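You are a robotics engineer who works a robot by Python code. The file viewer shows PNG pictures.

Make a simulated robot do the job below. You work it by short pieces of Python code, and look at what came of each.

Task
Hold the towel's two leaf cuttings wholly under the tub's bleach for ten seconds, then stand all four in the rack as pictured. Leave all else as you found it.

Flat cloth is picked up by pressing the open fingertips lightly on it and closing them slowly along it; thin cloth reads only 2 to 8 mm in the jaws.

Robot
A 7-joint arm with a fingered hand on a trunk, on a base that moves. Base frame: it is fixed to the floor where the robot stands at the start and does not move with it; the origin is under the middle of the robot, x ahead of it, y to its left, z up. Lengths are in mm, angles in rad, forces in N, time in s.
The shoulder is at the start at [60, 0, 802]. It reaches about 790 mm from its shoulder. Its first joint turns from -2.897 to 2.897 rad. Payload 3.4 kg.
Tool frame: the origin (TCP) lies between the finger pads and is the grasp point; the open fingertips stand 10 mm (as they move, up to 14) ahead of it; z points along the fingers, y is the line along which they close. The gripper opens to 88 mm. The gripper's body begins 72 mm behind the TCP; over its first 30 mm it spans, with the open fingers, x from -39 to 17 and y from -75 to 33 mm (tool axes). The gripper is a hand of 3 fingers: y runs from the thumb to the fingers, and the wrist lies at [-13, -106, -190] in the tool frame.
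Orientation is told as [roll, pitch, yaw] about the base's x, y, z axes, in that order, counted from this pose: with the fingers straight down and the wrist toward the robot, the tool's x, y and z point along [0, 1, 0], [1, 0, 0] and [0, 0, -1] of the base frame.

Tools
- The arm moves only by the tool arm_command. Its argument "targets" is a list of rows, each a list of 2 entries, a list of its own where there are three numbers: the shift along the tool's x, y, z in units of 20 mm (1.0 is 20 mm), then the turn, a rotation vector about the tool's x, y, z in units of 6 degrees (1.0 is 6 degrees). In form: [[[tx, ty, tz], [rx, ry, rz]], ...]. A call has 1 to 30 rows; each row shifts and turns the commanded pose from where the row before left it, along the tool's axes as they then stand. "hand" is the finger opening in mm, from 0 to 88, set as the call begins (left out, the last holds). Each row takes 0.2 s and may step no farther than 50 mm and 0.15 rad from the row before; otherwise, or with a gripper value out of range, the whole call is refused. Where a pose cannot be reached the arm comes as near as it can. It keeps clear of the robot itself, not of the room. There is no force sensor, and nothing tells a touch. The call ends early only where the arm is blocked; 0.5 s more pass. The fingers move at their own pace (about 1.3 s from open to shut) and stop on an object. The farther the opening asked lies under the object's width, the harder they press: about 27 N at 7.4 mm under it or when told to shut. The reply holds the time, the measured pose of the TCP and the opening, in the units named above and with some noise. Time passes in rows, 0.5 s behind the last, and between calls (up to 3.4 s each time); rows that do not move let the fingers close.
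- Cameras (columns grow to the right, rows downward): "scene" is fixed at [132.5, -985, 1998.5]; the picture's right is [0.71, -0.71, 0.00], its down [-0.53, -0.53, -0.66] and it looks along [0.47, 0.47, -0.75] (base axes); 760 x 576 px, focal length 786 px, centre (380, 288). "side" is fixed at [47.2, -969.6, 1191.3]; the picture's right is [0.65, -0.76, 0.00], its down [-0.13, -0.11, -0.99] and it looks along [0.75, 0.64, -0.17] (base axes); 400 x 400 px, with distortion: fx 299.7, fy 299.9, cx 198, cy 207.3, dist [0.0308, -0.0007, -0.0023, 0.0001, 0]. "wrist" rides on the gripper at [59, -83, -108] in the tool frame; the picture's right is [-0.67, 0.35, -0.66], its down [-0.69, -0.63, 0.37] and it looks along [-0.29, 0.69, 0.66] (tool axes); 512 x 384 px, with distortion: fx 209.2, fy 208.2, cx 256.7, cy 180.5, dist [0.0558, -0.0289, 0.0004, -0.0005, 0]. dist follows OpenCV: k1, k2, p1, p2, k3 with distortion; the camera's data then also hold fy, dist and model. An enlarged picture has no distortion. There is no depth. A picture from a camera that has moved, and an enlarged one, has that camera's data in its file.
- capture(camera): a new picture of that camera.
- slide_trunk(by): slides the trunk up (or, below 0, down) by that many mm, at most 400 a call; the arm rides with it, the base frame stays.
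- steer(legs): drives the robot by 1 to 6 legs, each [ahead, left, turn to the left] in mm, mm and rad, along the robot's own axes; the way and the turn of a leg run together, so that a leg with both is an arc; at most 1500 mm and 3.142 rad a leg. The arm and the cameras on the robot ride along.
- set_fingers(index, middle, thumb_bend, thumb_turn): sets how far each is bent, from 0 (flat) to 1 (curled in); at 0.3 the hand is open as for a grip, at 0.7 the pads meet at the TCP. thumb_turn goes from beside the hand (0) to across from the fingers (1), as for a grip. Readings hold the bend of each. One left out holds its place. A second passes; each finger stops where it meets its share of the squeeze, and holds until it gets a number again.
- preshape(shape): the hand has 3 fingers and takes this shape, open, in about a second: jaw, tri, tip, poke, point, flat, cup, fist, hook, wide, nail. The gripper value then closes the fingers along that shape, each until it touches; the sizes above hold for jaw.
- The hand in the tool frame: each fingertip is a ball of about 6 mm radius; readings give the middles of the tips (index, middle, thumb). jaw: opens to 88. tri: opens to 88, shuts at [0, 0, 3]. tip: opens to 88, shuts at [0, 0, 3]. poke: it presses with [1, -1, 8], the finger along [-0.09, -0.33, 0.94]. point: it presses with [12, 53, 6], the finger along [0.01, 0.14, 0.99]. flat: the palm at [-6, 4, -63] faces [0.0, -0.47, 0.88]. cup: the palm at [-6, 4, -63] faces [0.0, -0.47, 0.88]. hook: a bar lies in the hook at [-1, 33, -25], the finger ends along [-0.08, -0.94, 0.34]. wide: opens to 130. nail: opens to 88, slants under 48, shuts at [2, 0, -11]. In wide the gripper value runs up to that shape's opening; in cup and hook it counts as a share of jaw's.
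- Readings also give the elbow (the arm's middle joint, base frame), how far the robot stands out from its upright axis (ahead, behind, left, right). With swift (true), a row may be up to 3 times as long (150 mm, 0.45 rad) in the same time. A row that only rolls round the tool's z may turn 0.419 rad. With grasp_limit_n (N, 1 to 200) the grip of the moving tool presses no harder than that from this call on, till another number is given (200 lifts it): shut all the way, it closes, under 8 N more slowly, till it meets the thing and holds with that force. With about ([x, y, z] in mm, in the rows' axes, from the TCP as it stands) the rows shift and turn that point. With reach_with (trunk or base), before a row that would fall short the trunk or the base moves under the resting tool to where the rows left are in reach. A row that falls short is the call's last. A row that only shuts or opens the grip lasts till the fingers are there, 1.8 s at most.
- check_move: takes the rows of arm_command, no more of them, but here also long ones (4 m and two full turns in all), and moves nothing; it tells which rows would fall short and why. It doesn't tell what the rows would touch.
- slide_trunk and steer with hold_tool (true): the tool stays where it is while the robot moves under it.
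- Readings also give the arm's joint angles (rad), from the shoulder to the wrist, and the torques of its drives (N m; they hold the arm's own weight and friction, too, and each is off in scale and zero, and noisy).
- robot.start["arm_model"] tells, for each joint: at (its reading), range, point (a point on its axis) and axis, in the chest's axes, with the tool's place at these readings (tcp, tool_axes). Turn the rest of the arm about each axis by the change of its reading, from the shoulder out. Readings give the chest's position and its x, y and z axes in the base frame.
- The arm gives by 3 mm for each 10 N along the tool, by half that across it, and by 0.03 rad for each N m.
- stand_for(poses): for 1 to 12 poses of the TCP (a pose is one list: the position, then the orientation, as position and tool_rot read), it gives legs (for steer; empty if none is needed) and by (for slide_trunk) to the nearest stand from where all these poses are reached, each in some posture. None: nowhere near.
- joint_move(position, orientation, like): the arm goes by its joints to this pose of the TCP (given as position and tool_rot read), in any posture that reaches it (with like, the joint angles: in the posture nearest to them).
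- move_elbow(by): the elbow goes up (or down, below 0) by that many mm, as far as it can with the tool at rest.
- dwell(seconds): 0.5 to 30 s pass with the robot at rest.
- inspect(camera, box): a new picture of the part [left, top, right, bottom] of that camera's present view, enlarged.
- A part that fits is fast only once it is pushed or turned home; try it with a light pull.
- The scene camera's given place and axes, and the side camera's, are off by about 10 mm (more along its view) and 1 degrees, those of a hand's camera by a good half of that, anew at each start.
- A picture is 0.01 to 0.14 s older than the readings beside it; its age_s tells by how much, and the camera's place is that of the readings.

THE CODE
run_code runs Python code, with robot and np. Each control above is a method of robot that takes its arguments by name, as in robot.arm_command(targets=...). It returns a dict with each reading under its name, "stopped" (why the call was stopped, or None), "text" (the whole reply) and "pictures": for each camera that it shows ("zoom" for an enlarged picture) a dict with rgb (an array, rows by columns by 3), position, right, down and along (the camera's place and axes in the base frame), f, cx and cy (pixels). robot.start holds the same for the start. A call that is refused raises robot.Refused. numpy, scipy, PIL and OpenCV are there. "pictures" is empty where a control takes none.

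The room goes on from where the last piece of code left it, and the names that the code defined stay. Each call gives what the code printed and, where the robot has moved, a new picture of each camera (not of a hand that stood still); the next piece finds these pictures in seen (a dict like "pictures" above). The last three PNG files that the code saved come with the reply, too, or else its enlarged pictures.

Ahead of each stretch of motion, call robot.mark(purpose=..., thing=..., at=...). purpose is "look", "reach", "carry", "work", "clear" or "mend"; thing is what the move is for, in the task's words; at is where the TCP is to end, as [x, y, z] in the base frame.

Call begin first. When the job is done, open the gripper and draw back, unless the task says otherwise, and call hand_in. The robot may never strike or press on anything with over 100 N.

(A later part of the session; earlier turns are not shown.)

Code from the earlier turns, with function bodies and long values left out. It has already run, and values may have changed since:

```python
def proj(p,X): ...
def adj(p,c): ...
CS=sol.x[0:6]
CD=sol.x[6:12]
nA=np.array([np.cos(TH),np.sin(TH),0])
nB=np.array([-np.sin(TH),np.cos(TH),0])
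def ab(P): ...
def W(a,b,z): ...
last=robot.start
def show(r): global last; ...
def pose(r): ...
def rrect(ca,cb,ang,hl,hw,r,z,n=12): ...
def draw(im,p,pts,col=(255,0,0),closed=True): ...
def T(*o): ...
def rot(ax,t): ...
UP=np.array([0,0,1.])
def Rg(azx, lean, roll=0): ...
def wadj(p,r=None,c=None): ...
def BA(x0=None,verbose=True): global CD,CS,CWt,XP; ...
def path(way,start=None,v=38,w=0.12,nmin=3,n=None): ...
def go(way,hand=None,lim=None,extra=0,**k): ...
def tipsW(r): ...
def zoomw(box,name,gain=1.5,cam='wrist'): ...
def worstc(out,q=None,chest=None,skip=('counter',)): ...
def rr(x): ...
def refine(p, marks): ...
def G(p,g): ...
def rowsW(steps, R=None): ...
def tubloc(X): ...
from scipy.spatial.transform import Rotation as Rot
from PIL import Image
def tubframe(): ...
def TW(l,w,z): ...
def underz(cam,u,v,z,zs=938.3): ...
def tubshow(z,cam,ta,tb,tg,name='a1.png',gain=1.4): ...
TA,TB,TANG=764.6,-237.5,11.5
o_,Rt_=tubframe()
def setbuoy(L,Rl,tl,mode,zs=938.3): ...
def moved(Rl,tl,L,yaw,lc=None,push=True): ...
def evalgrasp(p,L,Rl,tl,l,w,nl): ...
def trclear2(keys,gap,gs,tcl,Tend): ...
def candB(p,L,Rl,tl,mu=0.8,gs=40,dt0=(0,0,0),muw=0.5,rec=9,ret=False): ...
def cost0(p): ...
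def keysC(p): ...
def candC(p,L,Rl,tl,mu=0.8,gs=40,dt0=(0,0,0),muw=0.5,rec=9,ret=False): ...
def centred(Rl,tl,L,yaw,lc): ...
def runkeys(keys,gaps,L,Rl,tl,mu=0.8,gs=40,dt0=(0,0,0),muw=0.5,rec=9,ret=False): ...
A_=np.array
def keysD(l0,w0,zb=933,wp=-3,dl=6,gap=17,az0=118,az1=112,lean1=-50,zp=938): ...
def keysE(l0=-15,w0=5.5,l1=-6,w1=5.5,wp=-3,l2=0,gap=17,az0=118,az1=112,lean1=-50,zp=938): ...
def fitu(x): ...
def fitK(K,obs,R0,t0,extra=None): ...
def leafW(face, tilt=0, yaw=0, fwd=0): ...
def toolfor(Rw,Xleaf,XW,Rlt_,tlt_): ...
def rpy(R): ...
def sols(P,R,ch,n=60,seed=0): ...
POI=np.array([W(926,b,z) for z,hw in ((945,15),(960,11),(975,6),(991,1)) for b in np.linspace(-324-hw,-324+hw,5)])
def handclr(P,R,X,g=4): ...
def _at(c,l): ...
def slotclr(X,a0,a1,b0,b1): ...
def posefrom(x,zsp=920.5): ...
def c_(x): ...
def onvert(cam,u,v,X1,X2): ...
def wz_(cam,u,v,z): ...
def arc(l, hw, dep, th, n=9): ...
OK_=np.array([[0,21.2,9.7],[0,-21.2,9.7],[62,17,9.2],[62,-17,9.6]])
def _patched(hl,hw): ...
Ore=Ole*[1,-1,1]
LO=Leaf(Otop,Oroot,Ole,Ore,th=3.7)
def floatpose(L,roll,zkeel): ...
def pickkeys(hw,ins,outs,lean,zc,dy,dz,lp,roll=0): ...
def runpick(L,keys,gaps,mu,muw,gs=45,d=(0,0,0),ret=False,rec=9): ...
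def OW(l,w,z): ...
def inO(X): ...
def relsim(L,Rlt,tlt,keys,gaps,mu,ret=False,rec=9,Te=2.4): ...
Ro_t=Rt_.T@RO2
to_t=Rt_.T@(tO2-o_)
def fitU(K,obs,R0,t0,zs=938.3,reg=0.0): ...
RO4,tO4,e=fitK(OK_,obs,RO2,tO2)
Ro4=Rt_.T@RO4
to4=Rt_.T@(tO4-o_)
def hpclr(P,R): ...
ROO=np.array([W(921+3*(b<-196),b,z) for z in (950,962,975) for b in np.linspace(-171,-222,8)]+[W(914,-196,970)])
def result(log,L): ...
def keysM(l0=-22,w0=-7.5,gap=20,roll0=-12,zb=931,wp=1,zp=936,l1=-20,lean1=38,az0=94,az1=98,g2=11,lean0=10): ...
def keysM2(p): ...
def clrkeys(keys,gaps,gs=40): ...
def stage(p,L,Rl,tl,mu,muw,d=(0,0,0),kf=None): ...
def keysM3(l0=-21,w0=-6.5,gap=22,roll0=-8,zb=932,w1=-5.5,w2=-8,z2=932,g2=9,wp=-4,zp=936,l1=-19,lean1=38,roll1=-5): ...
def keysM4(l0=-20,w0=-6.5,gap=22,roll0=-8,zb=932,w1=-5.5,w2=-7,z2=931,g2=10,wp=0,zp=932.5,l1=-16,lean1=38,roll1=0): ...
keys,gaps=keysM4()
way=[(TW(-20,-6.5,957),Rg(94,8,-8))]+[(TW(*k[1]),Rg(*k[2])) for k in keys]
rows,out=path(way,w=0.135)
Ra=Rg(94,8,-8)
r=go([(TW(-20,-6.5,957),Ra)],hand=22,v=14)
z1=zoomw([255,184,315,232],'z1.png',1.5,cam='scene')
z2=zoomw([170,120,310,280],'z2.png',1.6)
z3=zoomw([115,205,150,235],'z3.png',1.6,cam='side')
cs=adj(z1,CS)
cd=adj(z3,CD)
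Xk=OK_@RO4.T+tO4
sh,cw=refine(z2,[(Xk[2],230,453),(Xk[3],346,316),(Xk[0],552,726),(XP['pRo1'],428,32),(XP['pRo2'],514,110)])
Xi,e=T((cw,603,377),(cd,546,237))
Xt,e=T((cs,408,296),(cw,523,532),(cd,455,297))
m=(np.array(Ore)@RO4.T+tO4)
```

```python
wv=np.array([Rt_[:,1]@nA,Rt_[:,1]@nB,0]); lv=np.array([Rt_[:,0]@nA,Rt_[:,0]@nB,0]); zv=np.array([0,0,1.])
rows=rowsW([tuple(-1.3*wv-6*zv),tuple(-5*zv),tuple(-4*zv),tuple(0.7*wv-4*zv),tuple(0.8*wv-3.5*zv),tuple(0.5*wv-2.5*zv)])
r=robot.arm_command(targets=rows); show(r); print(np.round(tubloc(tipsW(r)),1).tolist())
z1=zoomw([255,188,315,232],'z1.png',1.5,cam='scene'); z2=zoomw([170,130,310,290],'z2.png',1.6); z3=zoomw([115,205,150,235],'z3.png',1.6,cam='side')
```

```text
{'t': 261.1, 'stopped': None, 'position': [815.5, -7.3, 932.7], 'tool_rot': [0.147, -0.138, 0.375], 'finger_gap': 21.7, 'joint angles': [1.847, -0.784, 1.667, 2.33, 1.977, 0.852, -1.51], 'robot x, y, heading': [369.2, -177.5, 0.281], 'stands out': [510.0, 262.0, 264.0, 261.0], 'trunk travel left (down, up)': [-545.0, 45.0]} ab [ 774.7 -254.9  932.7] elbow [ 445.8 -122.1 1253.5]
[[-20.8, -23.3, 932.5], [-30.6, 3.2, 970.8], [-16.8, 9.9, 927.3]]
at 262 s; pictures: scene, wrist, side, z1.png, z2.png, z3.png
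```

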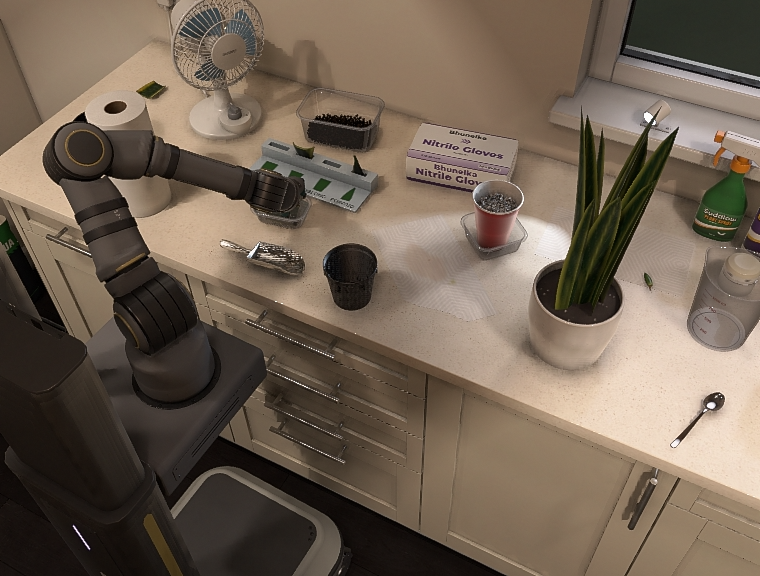

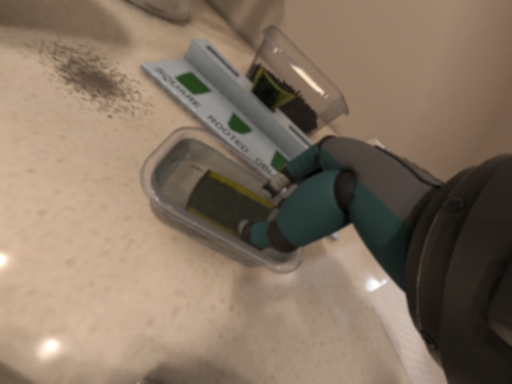

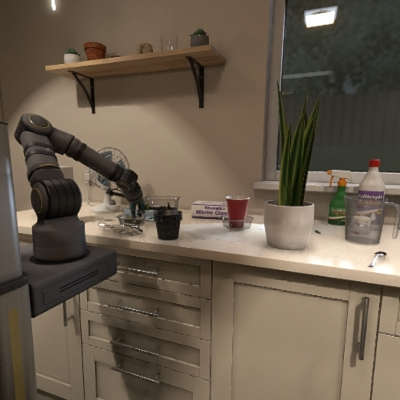

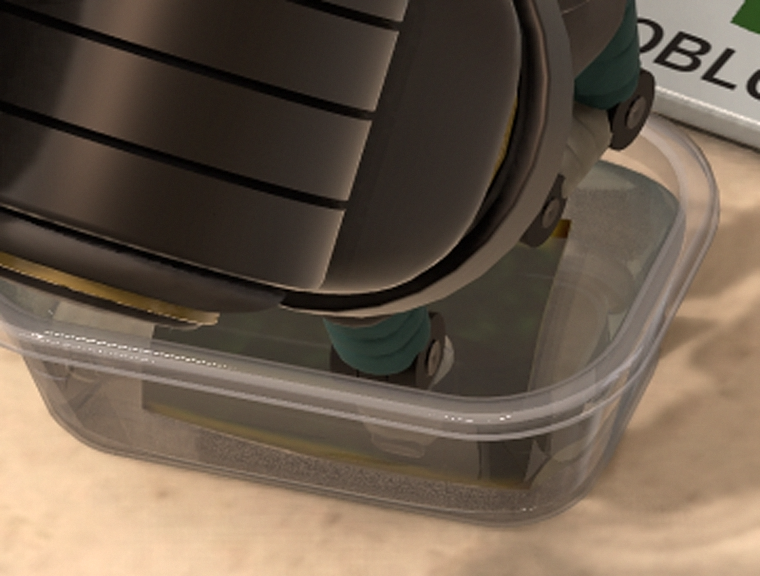

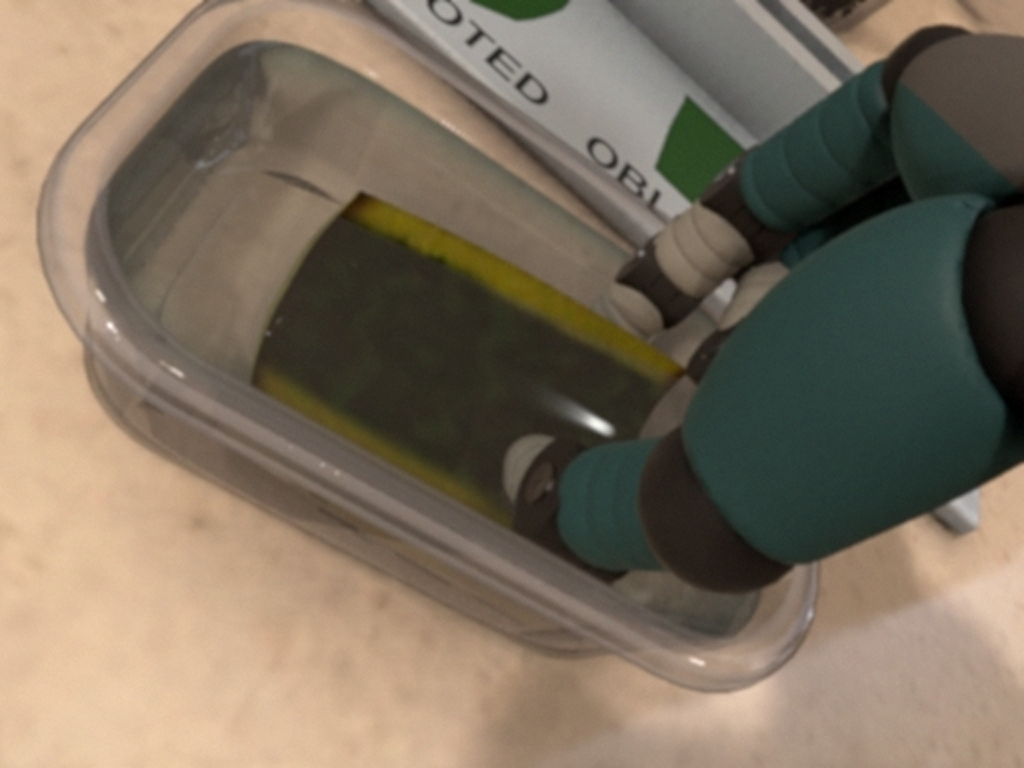

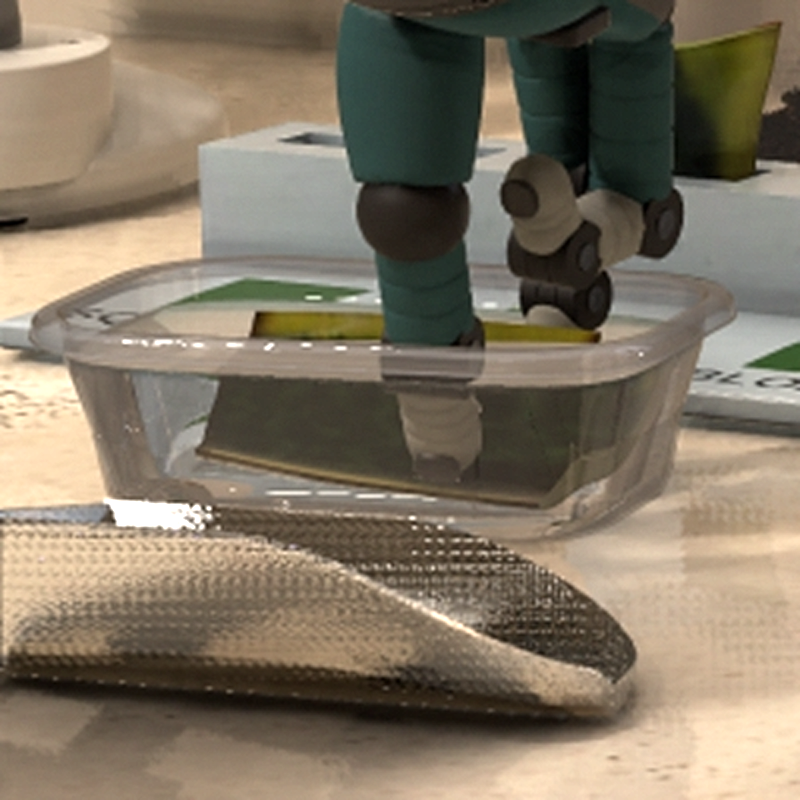

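```python
cs=adj(z1,CS); cd=adj(z3,CD)
sh,cw=refine(z2,[(XP['pOb1'],686,97)]); cw=wadj(z2)
print('TR',tubloc(W(*T((cs,571,220),(cw,685,371),(cd,601,331))[0])),'RR',tubloc(W(*T((cw,360,192),(cd,254,312))[0])))
obs=[(1,cs,571,220,1),(1,cw,685,371,1),(1,cd,601,331,1),(3,cw,360,192,1),(3,cd,254,312,1),(2,cw,250,384,1)]
R0=rot(RO4[:,0],np.radians(-35))@RO4
RO5,tO5,e=fitU(OK_,obs,R0,tO4-UP*6); print(e)
Ro5=Rt_.T@RO5; to5=Rt_.T@(tO5-o_); print(np.round(Ro5,2).tolist(),np.round(OK_@Ro5.T+to5,1).tolist())
print('tips in leaf',np.round((tipsW(last)-tO5)@RO5,1))
tubshow(z1,cs,TA,TB,TANG)
```

```text
shift [0.6 0.6 1.1] res [ 0.  -0.1]
TR [[-34.6 -17.  940.9]] RR [[ 26.3  -5.  944.1]]
[-0.6 -0.4 -0.8  1.   0.4  1.2  0.1 -0.1 -0.2  0.2 -0.2  0.1 -0.  -0.  -0.1 -0.6  0.4 -0.2  0.  -0.   0. ]
[[0.98, -0.03, -0.18], [0.15, 0.69, 0.71], [0.1, -0.72, 0.69]] [[-36.1, 12.1, 910.4], [-34.7, -17.2, 940.9], [25.1, 18.2, 919.3], [26.2, -5.0, 944.1]]
tips in leaf [[ 11.9 -19.8  -2.9]
 [ 10.1 -28.7  43.9]
 [ 20.4   6.9  16.3]]
at 262 s; pictures: a1.png
```

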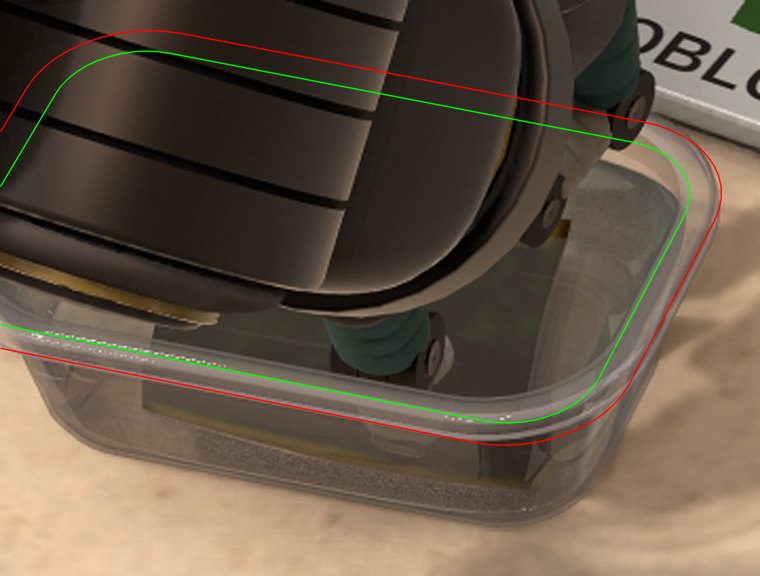

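```python
TRp=W(*T((cs,571,220),(cw,685,371),(cd,601,331))[0]); RRp=W(*T((cw,360,192),(cd,254,312))[0])
axm=(RRp-TRp)/np.linalg.norm(RRp-TRp)
for dang in (0,3,6,9):
    Rr=rot(axm,np.radians(dang)); R_=Rr@RO5; t_=Rr@(tO5-TRp)+TRp
    print(dang,np.round(tubloc(OK_@R_.T+t_),1).tolist(),np.round((tipsW(last)[2]-t_)@R_,1))
Rr=rot(axm,np.radians(8)); RO6=Rr@RO5; tO6=Rr@(tO5-TRp)+TRp; Ro6=Rt_.T@RO6; to6=Rt_.T@(tO6-o_)
Pc=tubloc(pose(last)[0])[0]; print(Pc)
def keysN(dl1=1,wp=-1,zp=932.5,l1=-15,lean1=38,az1=106,g2=10):
    a=(94,8,-8)
    keys=[(0,Pc,a),(0.4,Pc,a),(0.9,Pc+[dl1,-1,-1],(98,10,-7)),(2.1,A_([l1,wp,zp]),(az1,lean1,0)),(2.8,A_([l1,wp,zp]),(az1,lean1,0)),(3.4,A_([l1+5,wp+3,975.]),(az1,lean1,0))]
    return keys,[(0,22),(0.4,g2),(2.2,-6)]
keys,gaps=keysN()
for mu,muw in ((0.25,0.25),(0.4,0.4),(0.6,0.5),(0.95,0.5)): print(mu,runkeys(keys,gaps,LO,Ro6,to6,mu,muw=muw))
```

```text
0 [[-36.1, 12.1, 910.4], [-34.7, -17.2, 940.9], [25.1, 18.2, 919.3], [26.2, -5.0, 944.1]] [20.4  6.9 16.3]
3 [[-36.5, 13.6, 911.9], [-34.7, -17.2, 940.9], [24.8, 19.5, 920.5], [26.2, -5.0, 944.1]] [20.3  7.2 14.9]
6 [[-36.9, 15.1, 913.6], [-34.7, -17.2, 940.9], [24.5, 20.6, 921.8], [26.2, -5.0, 944.1]] [20.3  7.4 13.5]
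9 [[-37.2, 16.4, 915.3], [-34.7, -17.2, 940.9], [24.2, 21.8, 923.2], [26.2, -5.0, 944.1]] [20.3  7.6 12.1]
[-19.1  -6.4 932.7]
0.25 (True, [17.8, -4.1], -44, [0.1, -1.0, -0.2], 0.17, 0.6)
0.4 (True, [19.3, -5.7], -46, [0.2, -1.0, -0.2], 0.24, 0.6)
0.6 (True, [18.8, -7.9], -48, [0.2, -0.9, -0.2], 0.23, 0.6)
0.95 (True, [18.6, -9.0], -51, [0.3, -0.9, -0.3], 0.22, 0.6)
at 262 s; pictures: none, as the robot has not moved
```

```python
rows1,out1=path([(TW(*(Pc+[1,-0.7,-1])),Rg(98,10,-7))],n=2)
Rb=Rg(106,38,0)
rows2,out2=path([(TW(-15,-1,932.5),Rb)],start=out1[-1],w=0.09)
print(len(rows2),worstc(out1+out2,skip=('counter','tub')))
robot.mark(purpose='work',thing='tip the oblong cutting onto its edge in the tub',at=[float(x) for x in out2[-1][0]])
r=robot.arm_command(targets=rows1+rows2,hand=10); show(r); print(np.round(tubloc(tipsW(r)),1).tolist())
z1=zoomw([250,184,315,232],'z1.png',1.5,cam='scene'); z2=zoomw([170,130,310,290],'z2.png',1.6); z3=zoomw([115,205,150,235],'z3.png',1.6,cam='side')
```

```text
8 ((25, 'blackpot', 13), np.float64(0.0), array([ 2.5, -0.8,  2. ,  2. ,  1.7,  1.4, -1.4]))
{'t': 264.3, 'stopped': None, 'position': [807.1, -9.3, 931.9], 'tool_rot': [0.661, 0.002, 0.592], 'finger_gap': 7.8, 'joint angles': [2.491, -0.812, 2.018, 2.023, 1.733, 1.45, -1.377], 'robot x, y, heading': [369.2, -177.5, 0.281], 'stands out': [520.0, 262.0, 264.0, 261.0], 'trunk travel left (down, up)': [-545.0, 45.0]} ab [ 766.1 -254.2  931.9] elbow [ 536.4 -193.8 1240.6]
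[[-13.3, -5.2, 930.0], [-49.8, 1.7, 962.0], [-15.7, 11.3, 930.8]]
at 265 s; pictures: scene, wrist, side, z1.png, z2.png, z3.png
```

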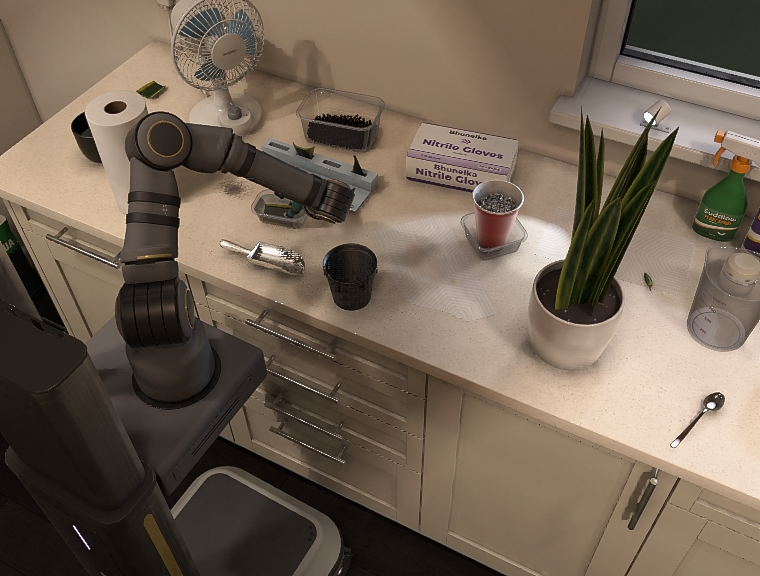

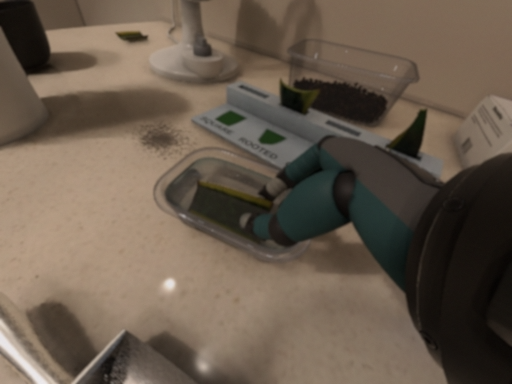

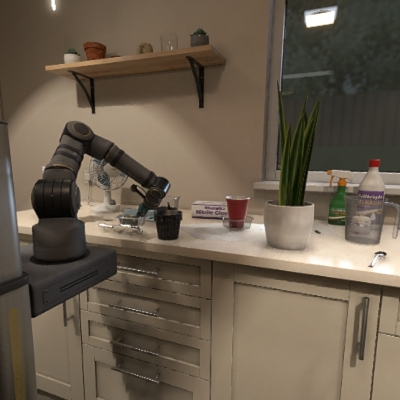

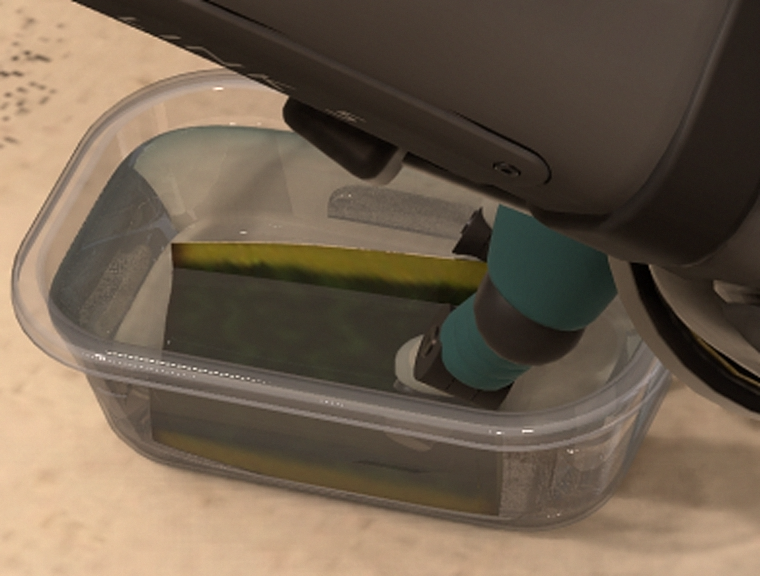

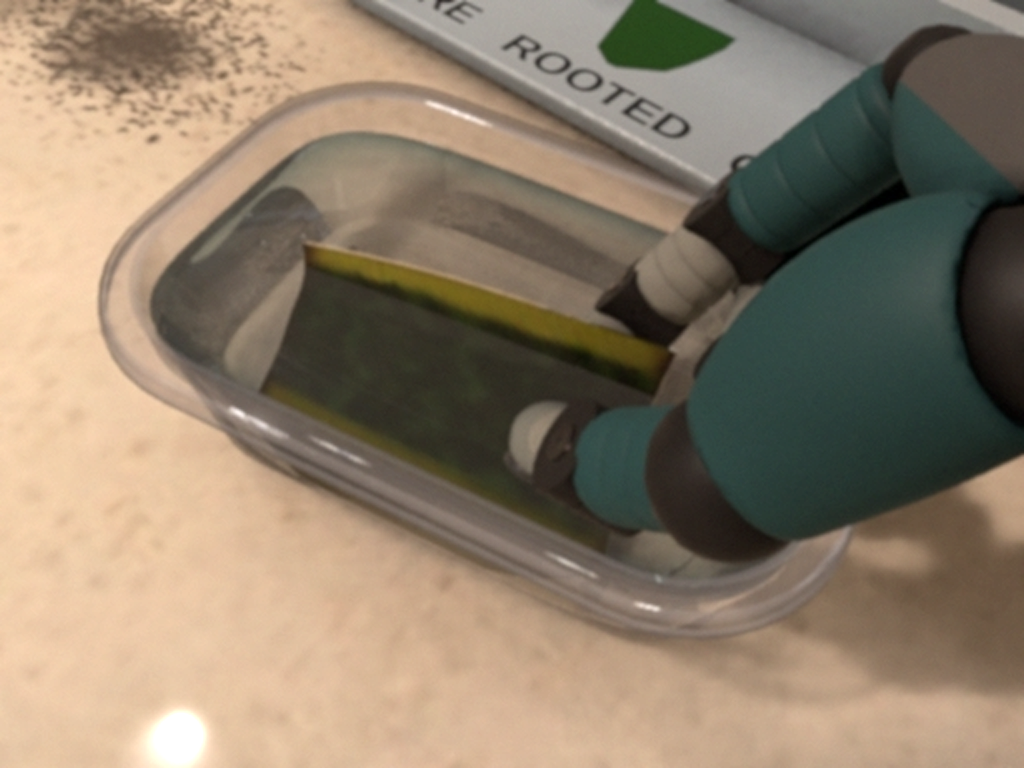

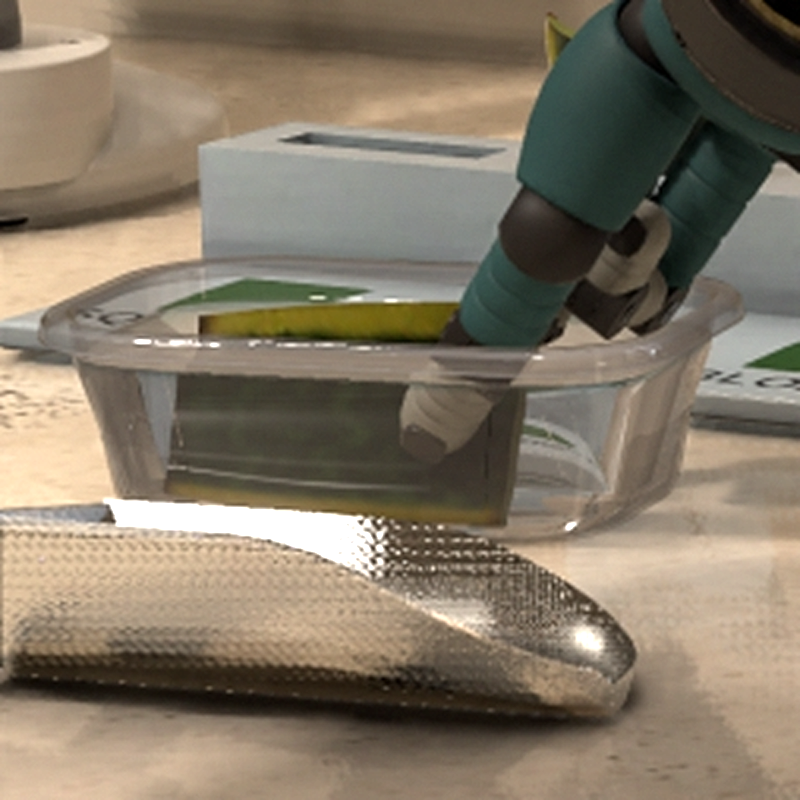

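```python
cs=adj(z1,CS); cd=adj(z3,CD); cw=wadj(z2)
print(last['fingertips'],last['bend'])
X,e=T((cs,172,243),(cw,304,241),(cd,200,316)); print('RR',tubloc(W(*X)),e)
obs=[(3,cs,172,243,1),(3,cw,304,241,1),(3,cd,200,316,1),(1,cw,672,352,1),(0,cw,604,556,.5),(2,cw,260,392,.5)]
RO7,tO7,e=fitU(OK_,obs,RO6,tO6); print(e)
Ro7=Rt_.T@RO7; to7=Rt_.T@(tO7-o_); print(np.round(Ro7,2).tolist(),np.round(OK_@Ro7.T+to7,1).tolist())
print('tips in leaf',np.round((tipsW(last)-tO7)@RO7,1))
def tubshow(z,cam,ta,tb,tg,name='a1.png',gain=1.4):
    im=G(z,gain)
    draw(im,cam,rrect(ta,tb,tg,58.3,38.3,24,945.3),(255,0,0))
    (im if hasattr(im,'save') else Image.fromarray(im)).save(name)
tubshow(z1,cs,TA+1,TB-2,TANG+1); tubshow(z2,cw,TA+1,TB-2,TANG+1,'a2.png')
```

```text
[[1.1, 7.4, 3.2], [-7.6, -2.6, -44.0], [0.7, -9.3, 2.0]] [0.68, 0.96, 0.67, 1.0]
RR [[ 33.3   2.6 944.7]] [0.3, 0.6, 0.3]
[-0.2  0.6  0.4  0.2 -0.1 -0.1 -0.6  0.3 -0.3  0.4 -0.6 -0.1 -0.  -0.1 -0.   0.2 -0.2 -0.1  0.  -0.  -0. ]
[[1.0, -0.02, -0.09], [0.09, 0.46, 0.88], [0.02, -0.89, 0.46]] [[-28.4, 14.3, 908.9], [-27.6, -5.4, 946.5], [33.5, 17.2, 913.8], [34.1, 1.8, 944.1]]
tips in leaf [[ 13.9  -6.9   1. ]
 [-21.2 -31.2  25. ]
 [ 12.9   0.2  16.1]]
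at 265 s; pictures: a1.png, a2.png
```

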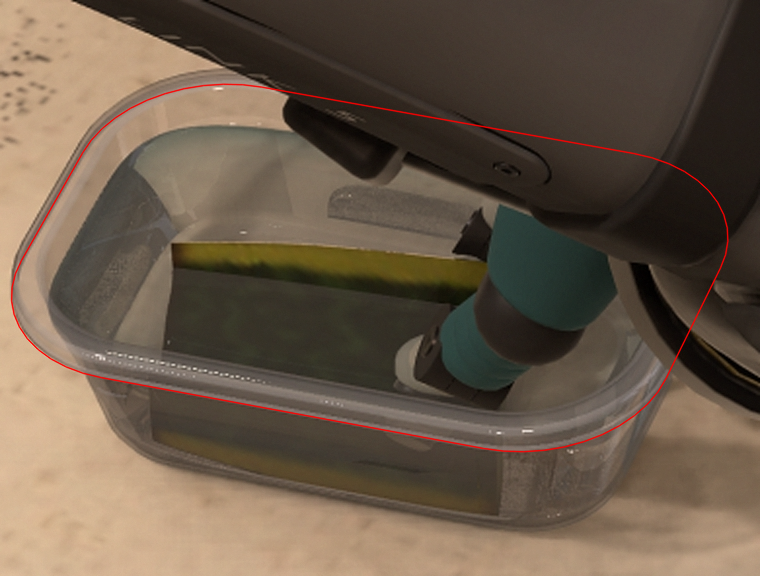

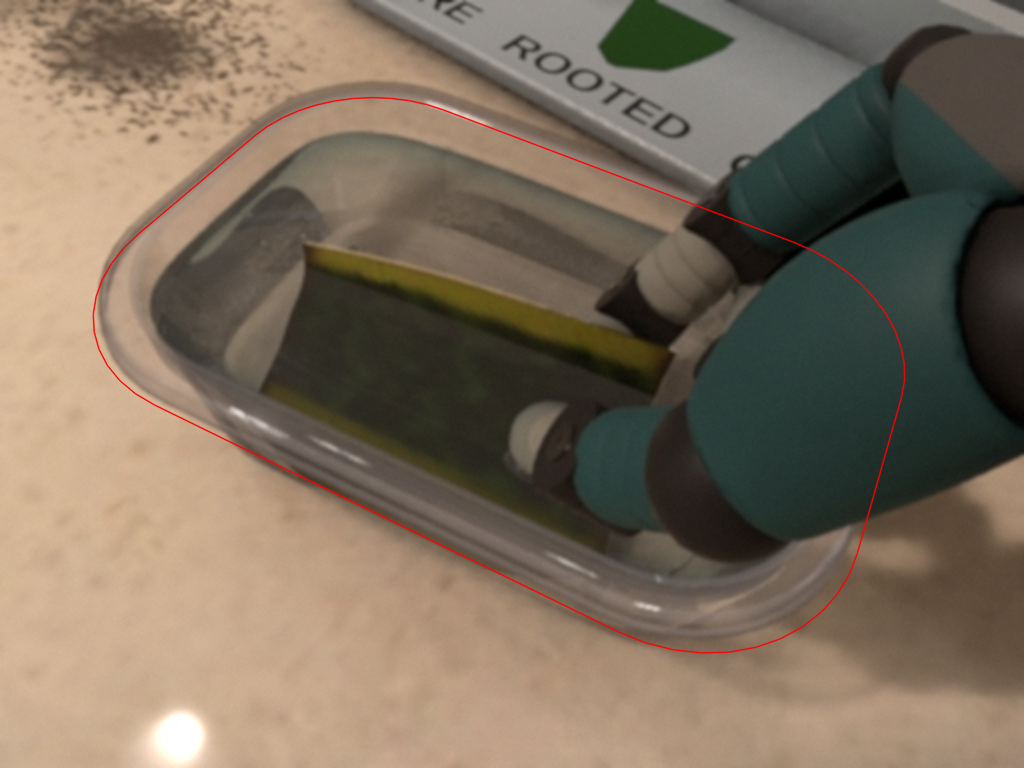

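```python
TA,TB,TANG=767.2,-238.8,12.5; o_,Rt_=tubframe()
P,R=pose(last)
robot.mark(purpose='carry',thing='oblong cutting out of the bleach',at=[float(x) for x in P+UP*50])
r=robot.arm_command(targets=rowsW([(0,0,0.5),(0,0,1),(0,0,1.5)]),hand=0,grasp_limit_n=3); show(r); print(r['fingertips'])
r=robot.arm_command(targets=rowsW([(0,0.5,5),(0,1,8),(0,1.5,10),(0,1,10),(0,1,10),(0,0,7)])); show(r); print(r['fingertips'])
z1=zoomw([250,168,310,216],'z1.png',1.6,cam='scene'); z2=zoomw([160,130,310,300],'z2.png',1.6); z3=zoomw([112,193,150,228],'z3.png',1.6,cam='side')
```

```text
{'t': 265.5, 'stopped': None, 'position': [807.2, -7.7, 937.0], 'tool_rot': [0.661, 0.004, 0.592], 'finger_gap': 8.1, 'joint angles': [2.485, -0.805, 2.011, 2.023, 1.728, 1.45, -1.37], 'robot x, y, heading': [369.2, -177.5, 0.281], 'stands out': [521.0, 262.0, 264.0, 261.0], 'trunk travel left (down, up)': [-545.0, 45.0]} ab [ 766.6 -252.8  937. ] elbow [ 537.7 -194.7 1240.5]
[[0.9, 6.8, 2.8], [-7.6, -2.6, -44.0], [-0.5, -8.5, 1.8]]
{'t': 267.3, 'stopped': None, 'position': [806.0, -3.1, 985.3], 'tool_rot': [0.661, 0.002, 0.592], 'finger_gap': 8.0, 'joint angles': [2.377, -0.695, 1.888, 2.012, 1.627, 1.445, -1.251], 'robot x, y, heading': [369.2, -177.5, 0.281], 'stands out': [520.0, 262.0, 264.0, 261.0], 'trunk travel left (down, up)': [-545.0, 45.0]} ab [ 766.9 -248.   985.3] elbow [ 509.3 -194.4 1266. ]
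[[0.9, 6.8, 2.8], [-7.6, -2.6, -44.0], [-0.2, -8.2, 0.7]]
at 267 s; pictures: scene, wrist, side, z1.png, z2.png, z3.png
```

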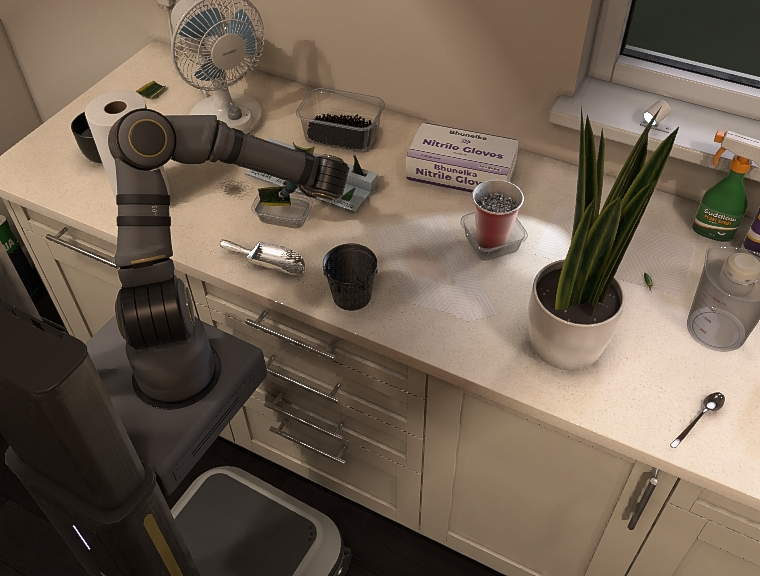

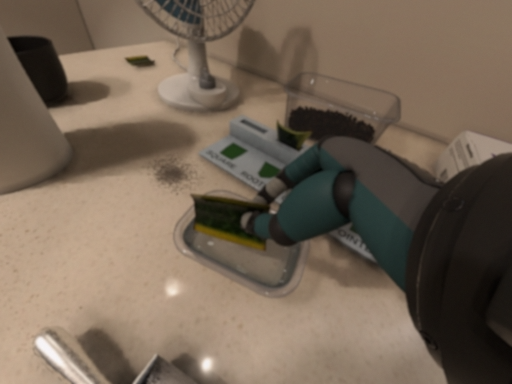

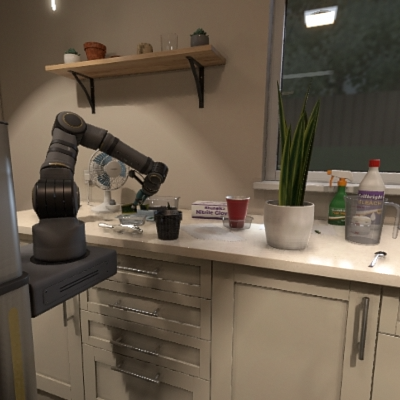

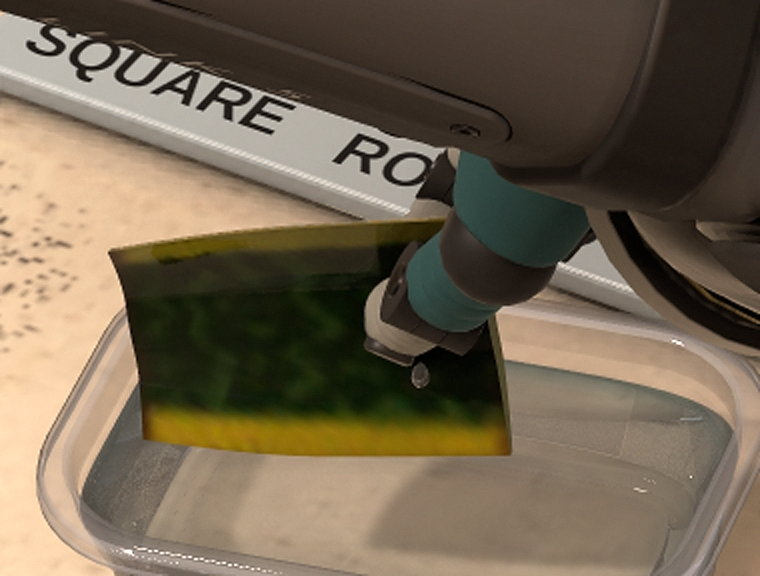

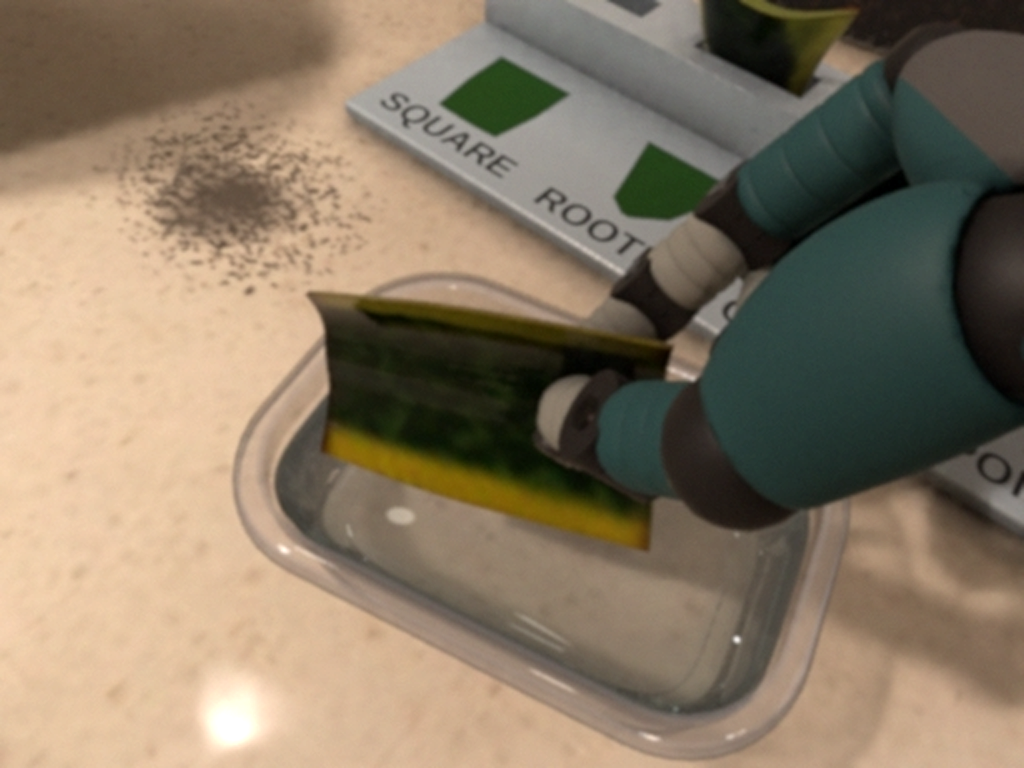

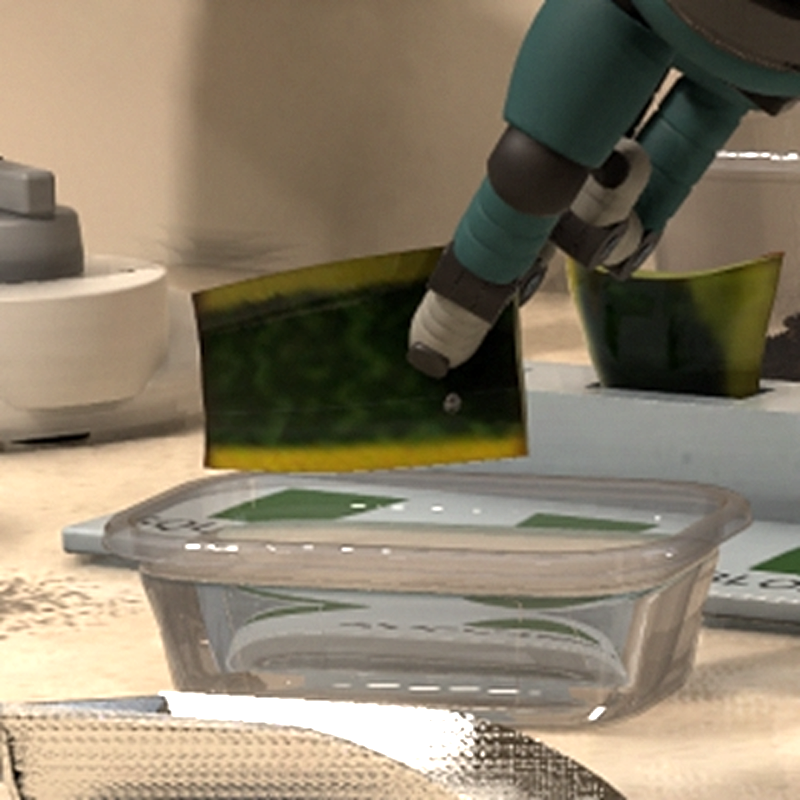

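```python
cs=adj(z1,CS); cd=adj(z3,CD); cw=wadj(z2)
obs=[(3,cs,108,250,1),(3,cw,306,292,1),(3,cd,191,294,1),(2,cs,144,439,1),(2,cw,323,452,1),(2,cd,204,468,1),(0,cs,511,455,1),(0,cw,649,549,1),(0,cd,527,456,1),(1,cw,671,346,1)]
RO8,tO8,e=fitK(OK_,obs,RO7,tO7+UP*52); print(e)
P,R=pose(last); RltO=R.T@RO8; tltO=R.T@(tO8-P)
print(np.round(RltO,2).tolist(),np.round(tltO,1),np.round(OK_@RltO.T+tltO,1).tolist()); print('tips in leaf',np.round((tipsW(last)-tO8)@RO8,1))
# slot 3
print([np.round(ab(XP[k]),1).tolist() for k in ('s3a','s3b','s3c','s3d')])
Pi,Ri=toolfor(leafW(-1),(62,0,4.7),W(927.3,-261,920.5),RltO,tltO)
print(np.round(ab(Pi),1),'wrist',np.round(ab(Pi+Ri@[-13,-106,-190])),'cam',np.round(ab(Pi+Ri@[59,-83,-108])),handclr(Pi,Ri,ROO),handclr(Pi,Ri,ROO,30))
way=[(P+UP*30+nA*25,Rg(102,22,0)),(Pi+UP*75-nA*35,Rot.from_rotvec(Rot.from_matrix(Ri@Rg(102,22,0).T).as_rotvec()*0.85).as_matrix()@Rg(102,22,0)),(Pi+UP*60,Ri),(Pi+UP*30,Ri)]
rows,out=path(way,v=26,w=0.115); print(len(rows),worstc(out,skip=('counter','tub','rack')))
print([round((p+(LO.V@RltO.T+tltO)@R_.T)[:,2].min()) for p,R_ in out]); print([round(ab(p)[0]) for p,_ in out])
print([round(np.linalg.norm((p+(LO.V@RltO.T+tltO)@R_.T)[:,None]-np.r_[ROO,POI][None],axis=2).min()) for p,R_ in out])
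print(robot.check_move(targets=rows)['text'])
```

```text
[ 0.1  0.5 -0.5 -0.3  0.2 -0.2  0.3  0.3 -0.5 -0.6  0.4  0.2  0.1  0.3 -0.1  0.1  0.2 -0.   0.1 -0.4]
[[0.71, -0.7, 0.13], [-0.09, -0.26, -0.96], [0.7, 0.67, -0.25]] [-13.7   1.6  -3.7] [[-27.3, -13.3, 8.1], [2.3, -2.1, -20.2], [19.4, -17.1, 49.0], [43.1, -8.6, 26.2]]
tips in leaf [[ 14.4  -7.2  -4.7]
 [-23.6 -30.1  14.7]
 [ 13.5  -3.9  10.1]]
[[921.4, -240.9, 942.9], [933.1, -240.6, 942.7], [933.0, -281.1, 943.5], [921.8, -281.1, 942.5]]
[ 929.6 -254.3  970.1] wrist [ 783. -164. 1104.] cam [ 816. -163.  997.] (np.float64(15.5), np.float64(38.3)) (np.float64(20.9), np.float64(38.3))
16 ((29, 'soil', 23), np.float64(0.1), array([ 1.9, -1.4,  1.6,  1.6,  1.3,  0.5, -0.9]))
[962, 969, 976, 978, 980, 982, 984, 985, 987, 989, 991, 992, 989, 977, 960, 950]
[771, 778, 788, 799, 808, 818, 828, 839, 850, 862, 876, 891, 914, 930, 930, 930]
[154, 148, 140, 131, 121, 112, 102, 93, 84, 73, 61, 48, 30, 22, 19, 19]
every row is in reach
fingertips at the last pose, as now bent (base frame): [[970.0, 43.0, 998.0], [944.0, 59.0, 1036.0], [957.0, 35.0, 999.0]]
at 267 s; pictures: scene, wrist, side
```

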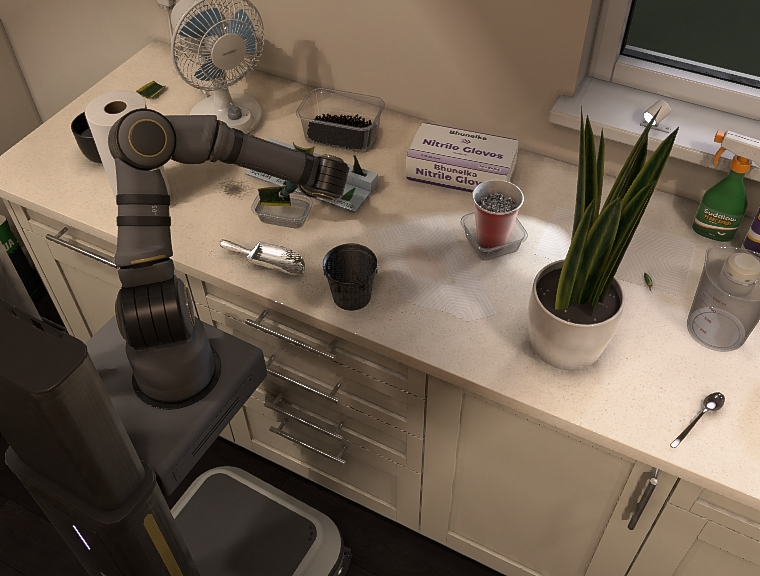

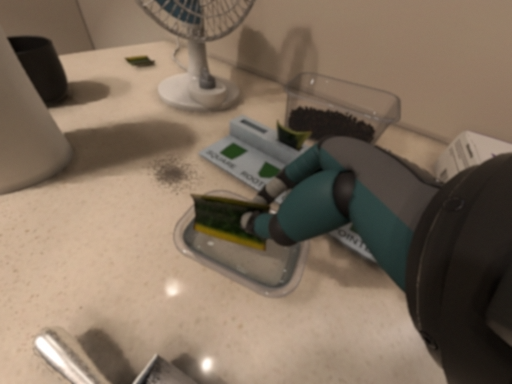

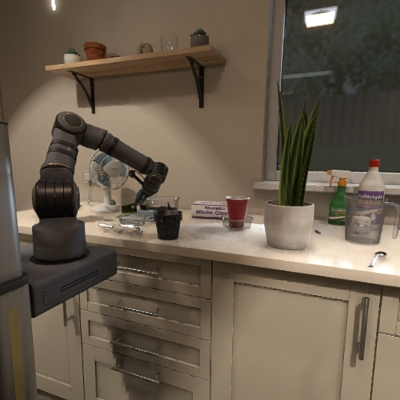

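```python
way[-1]=(Pi+UP*35,Ri)
robot.mark(purpose='carry',thing='oblong cutting to its slot in the rack',at=[float(x) for x in Pi])
r=go(way,v=26,w=0.115)
z1=zoomw([300,118,360,182],'z1.png',1.6,cam='scene'); z2=zoomw([150,130,310,300],'z2.png',1.6); z3=zoomw([138,180,176,218],'z3.png',1.6,cam='side')
```

```text
{'t': 270.9, 'stopped': None, 'position': [963.2, 40.5, 1004.8], 'tool_rot': [-0.79, -0.088, 0.576], 'finger_gap': 8.0, 'joint angles': [1.939, -1.25, 1.644, 1.606, 1.175, 0.454, -0.871], 'robot x, y, heading': [369.2, -177.5, 0.281], 'stands out': [658.0, 262.0, 290.0, 261.0], 'trunk travel left (down, up)': [-545.0, 45.0]} ab [ 929.9 -254.3 1004.8] elbow [ 485.9  -72.3 1152.9]
miss [ 0.3  0.1 -0.3] [-0.1 -0.1  0. ] tips [[0.9, 6.8, 2.8], [-7.6, -2.6, -44.0], [-0.2, -8.2, 0.7]] [0.7, 0.97, 0.66, 1.0]
at 271 s; pictures: scene, wrist, side, z1.png, z2.png, z3.png
```

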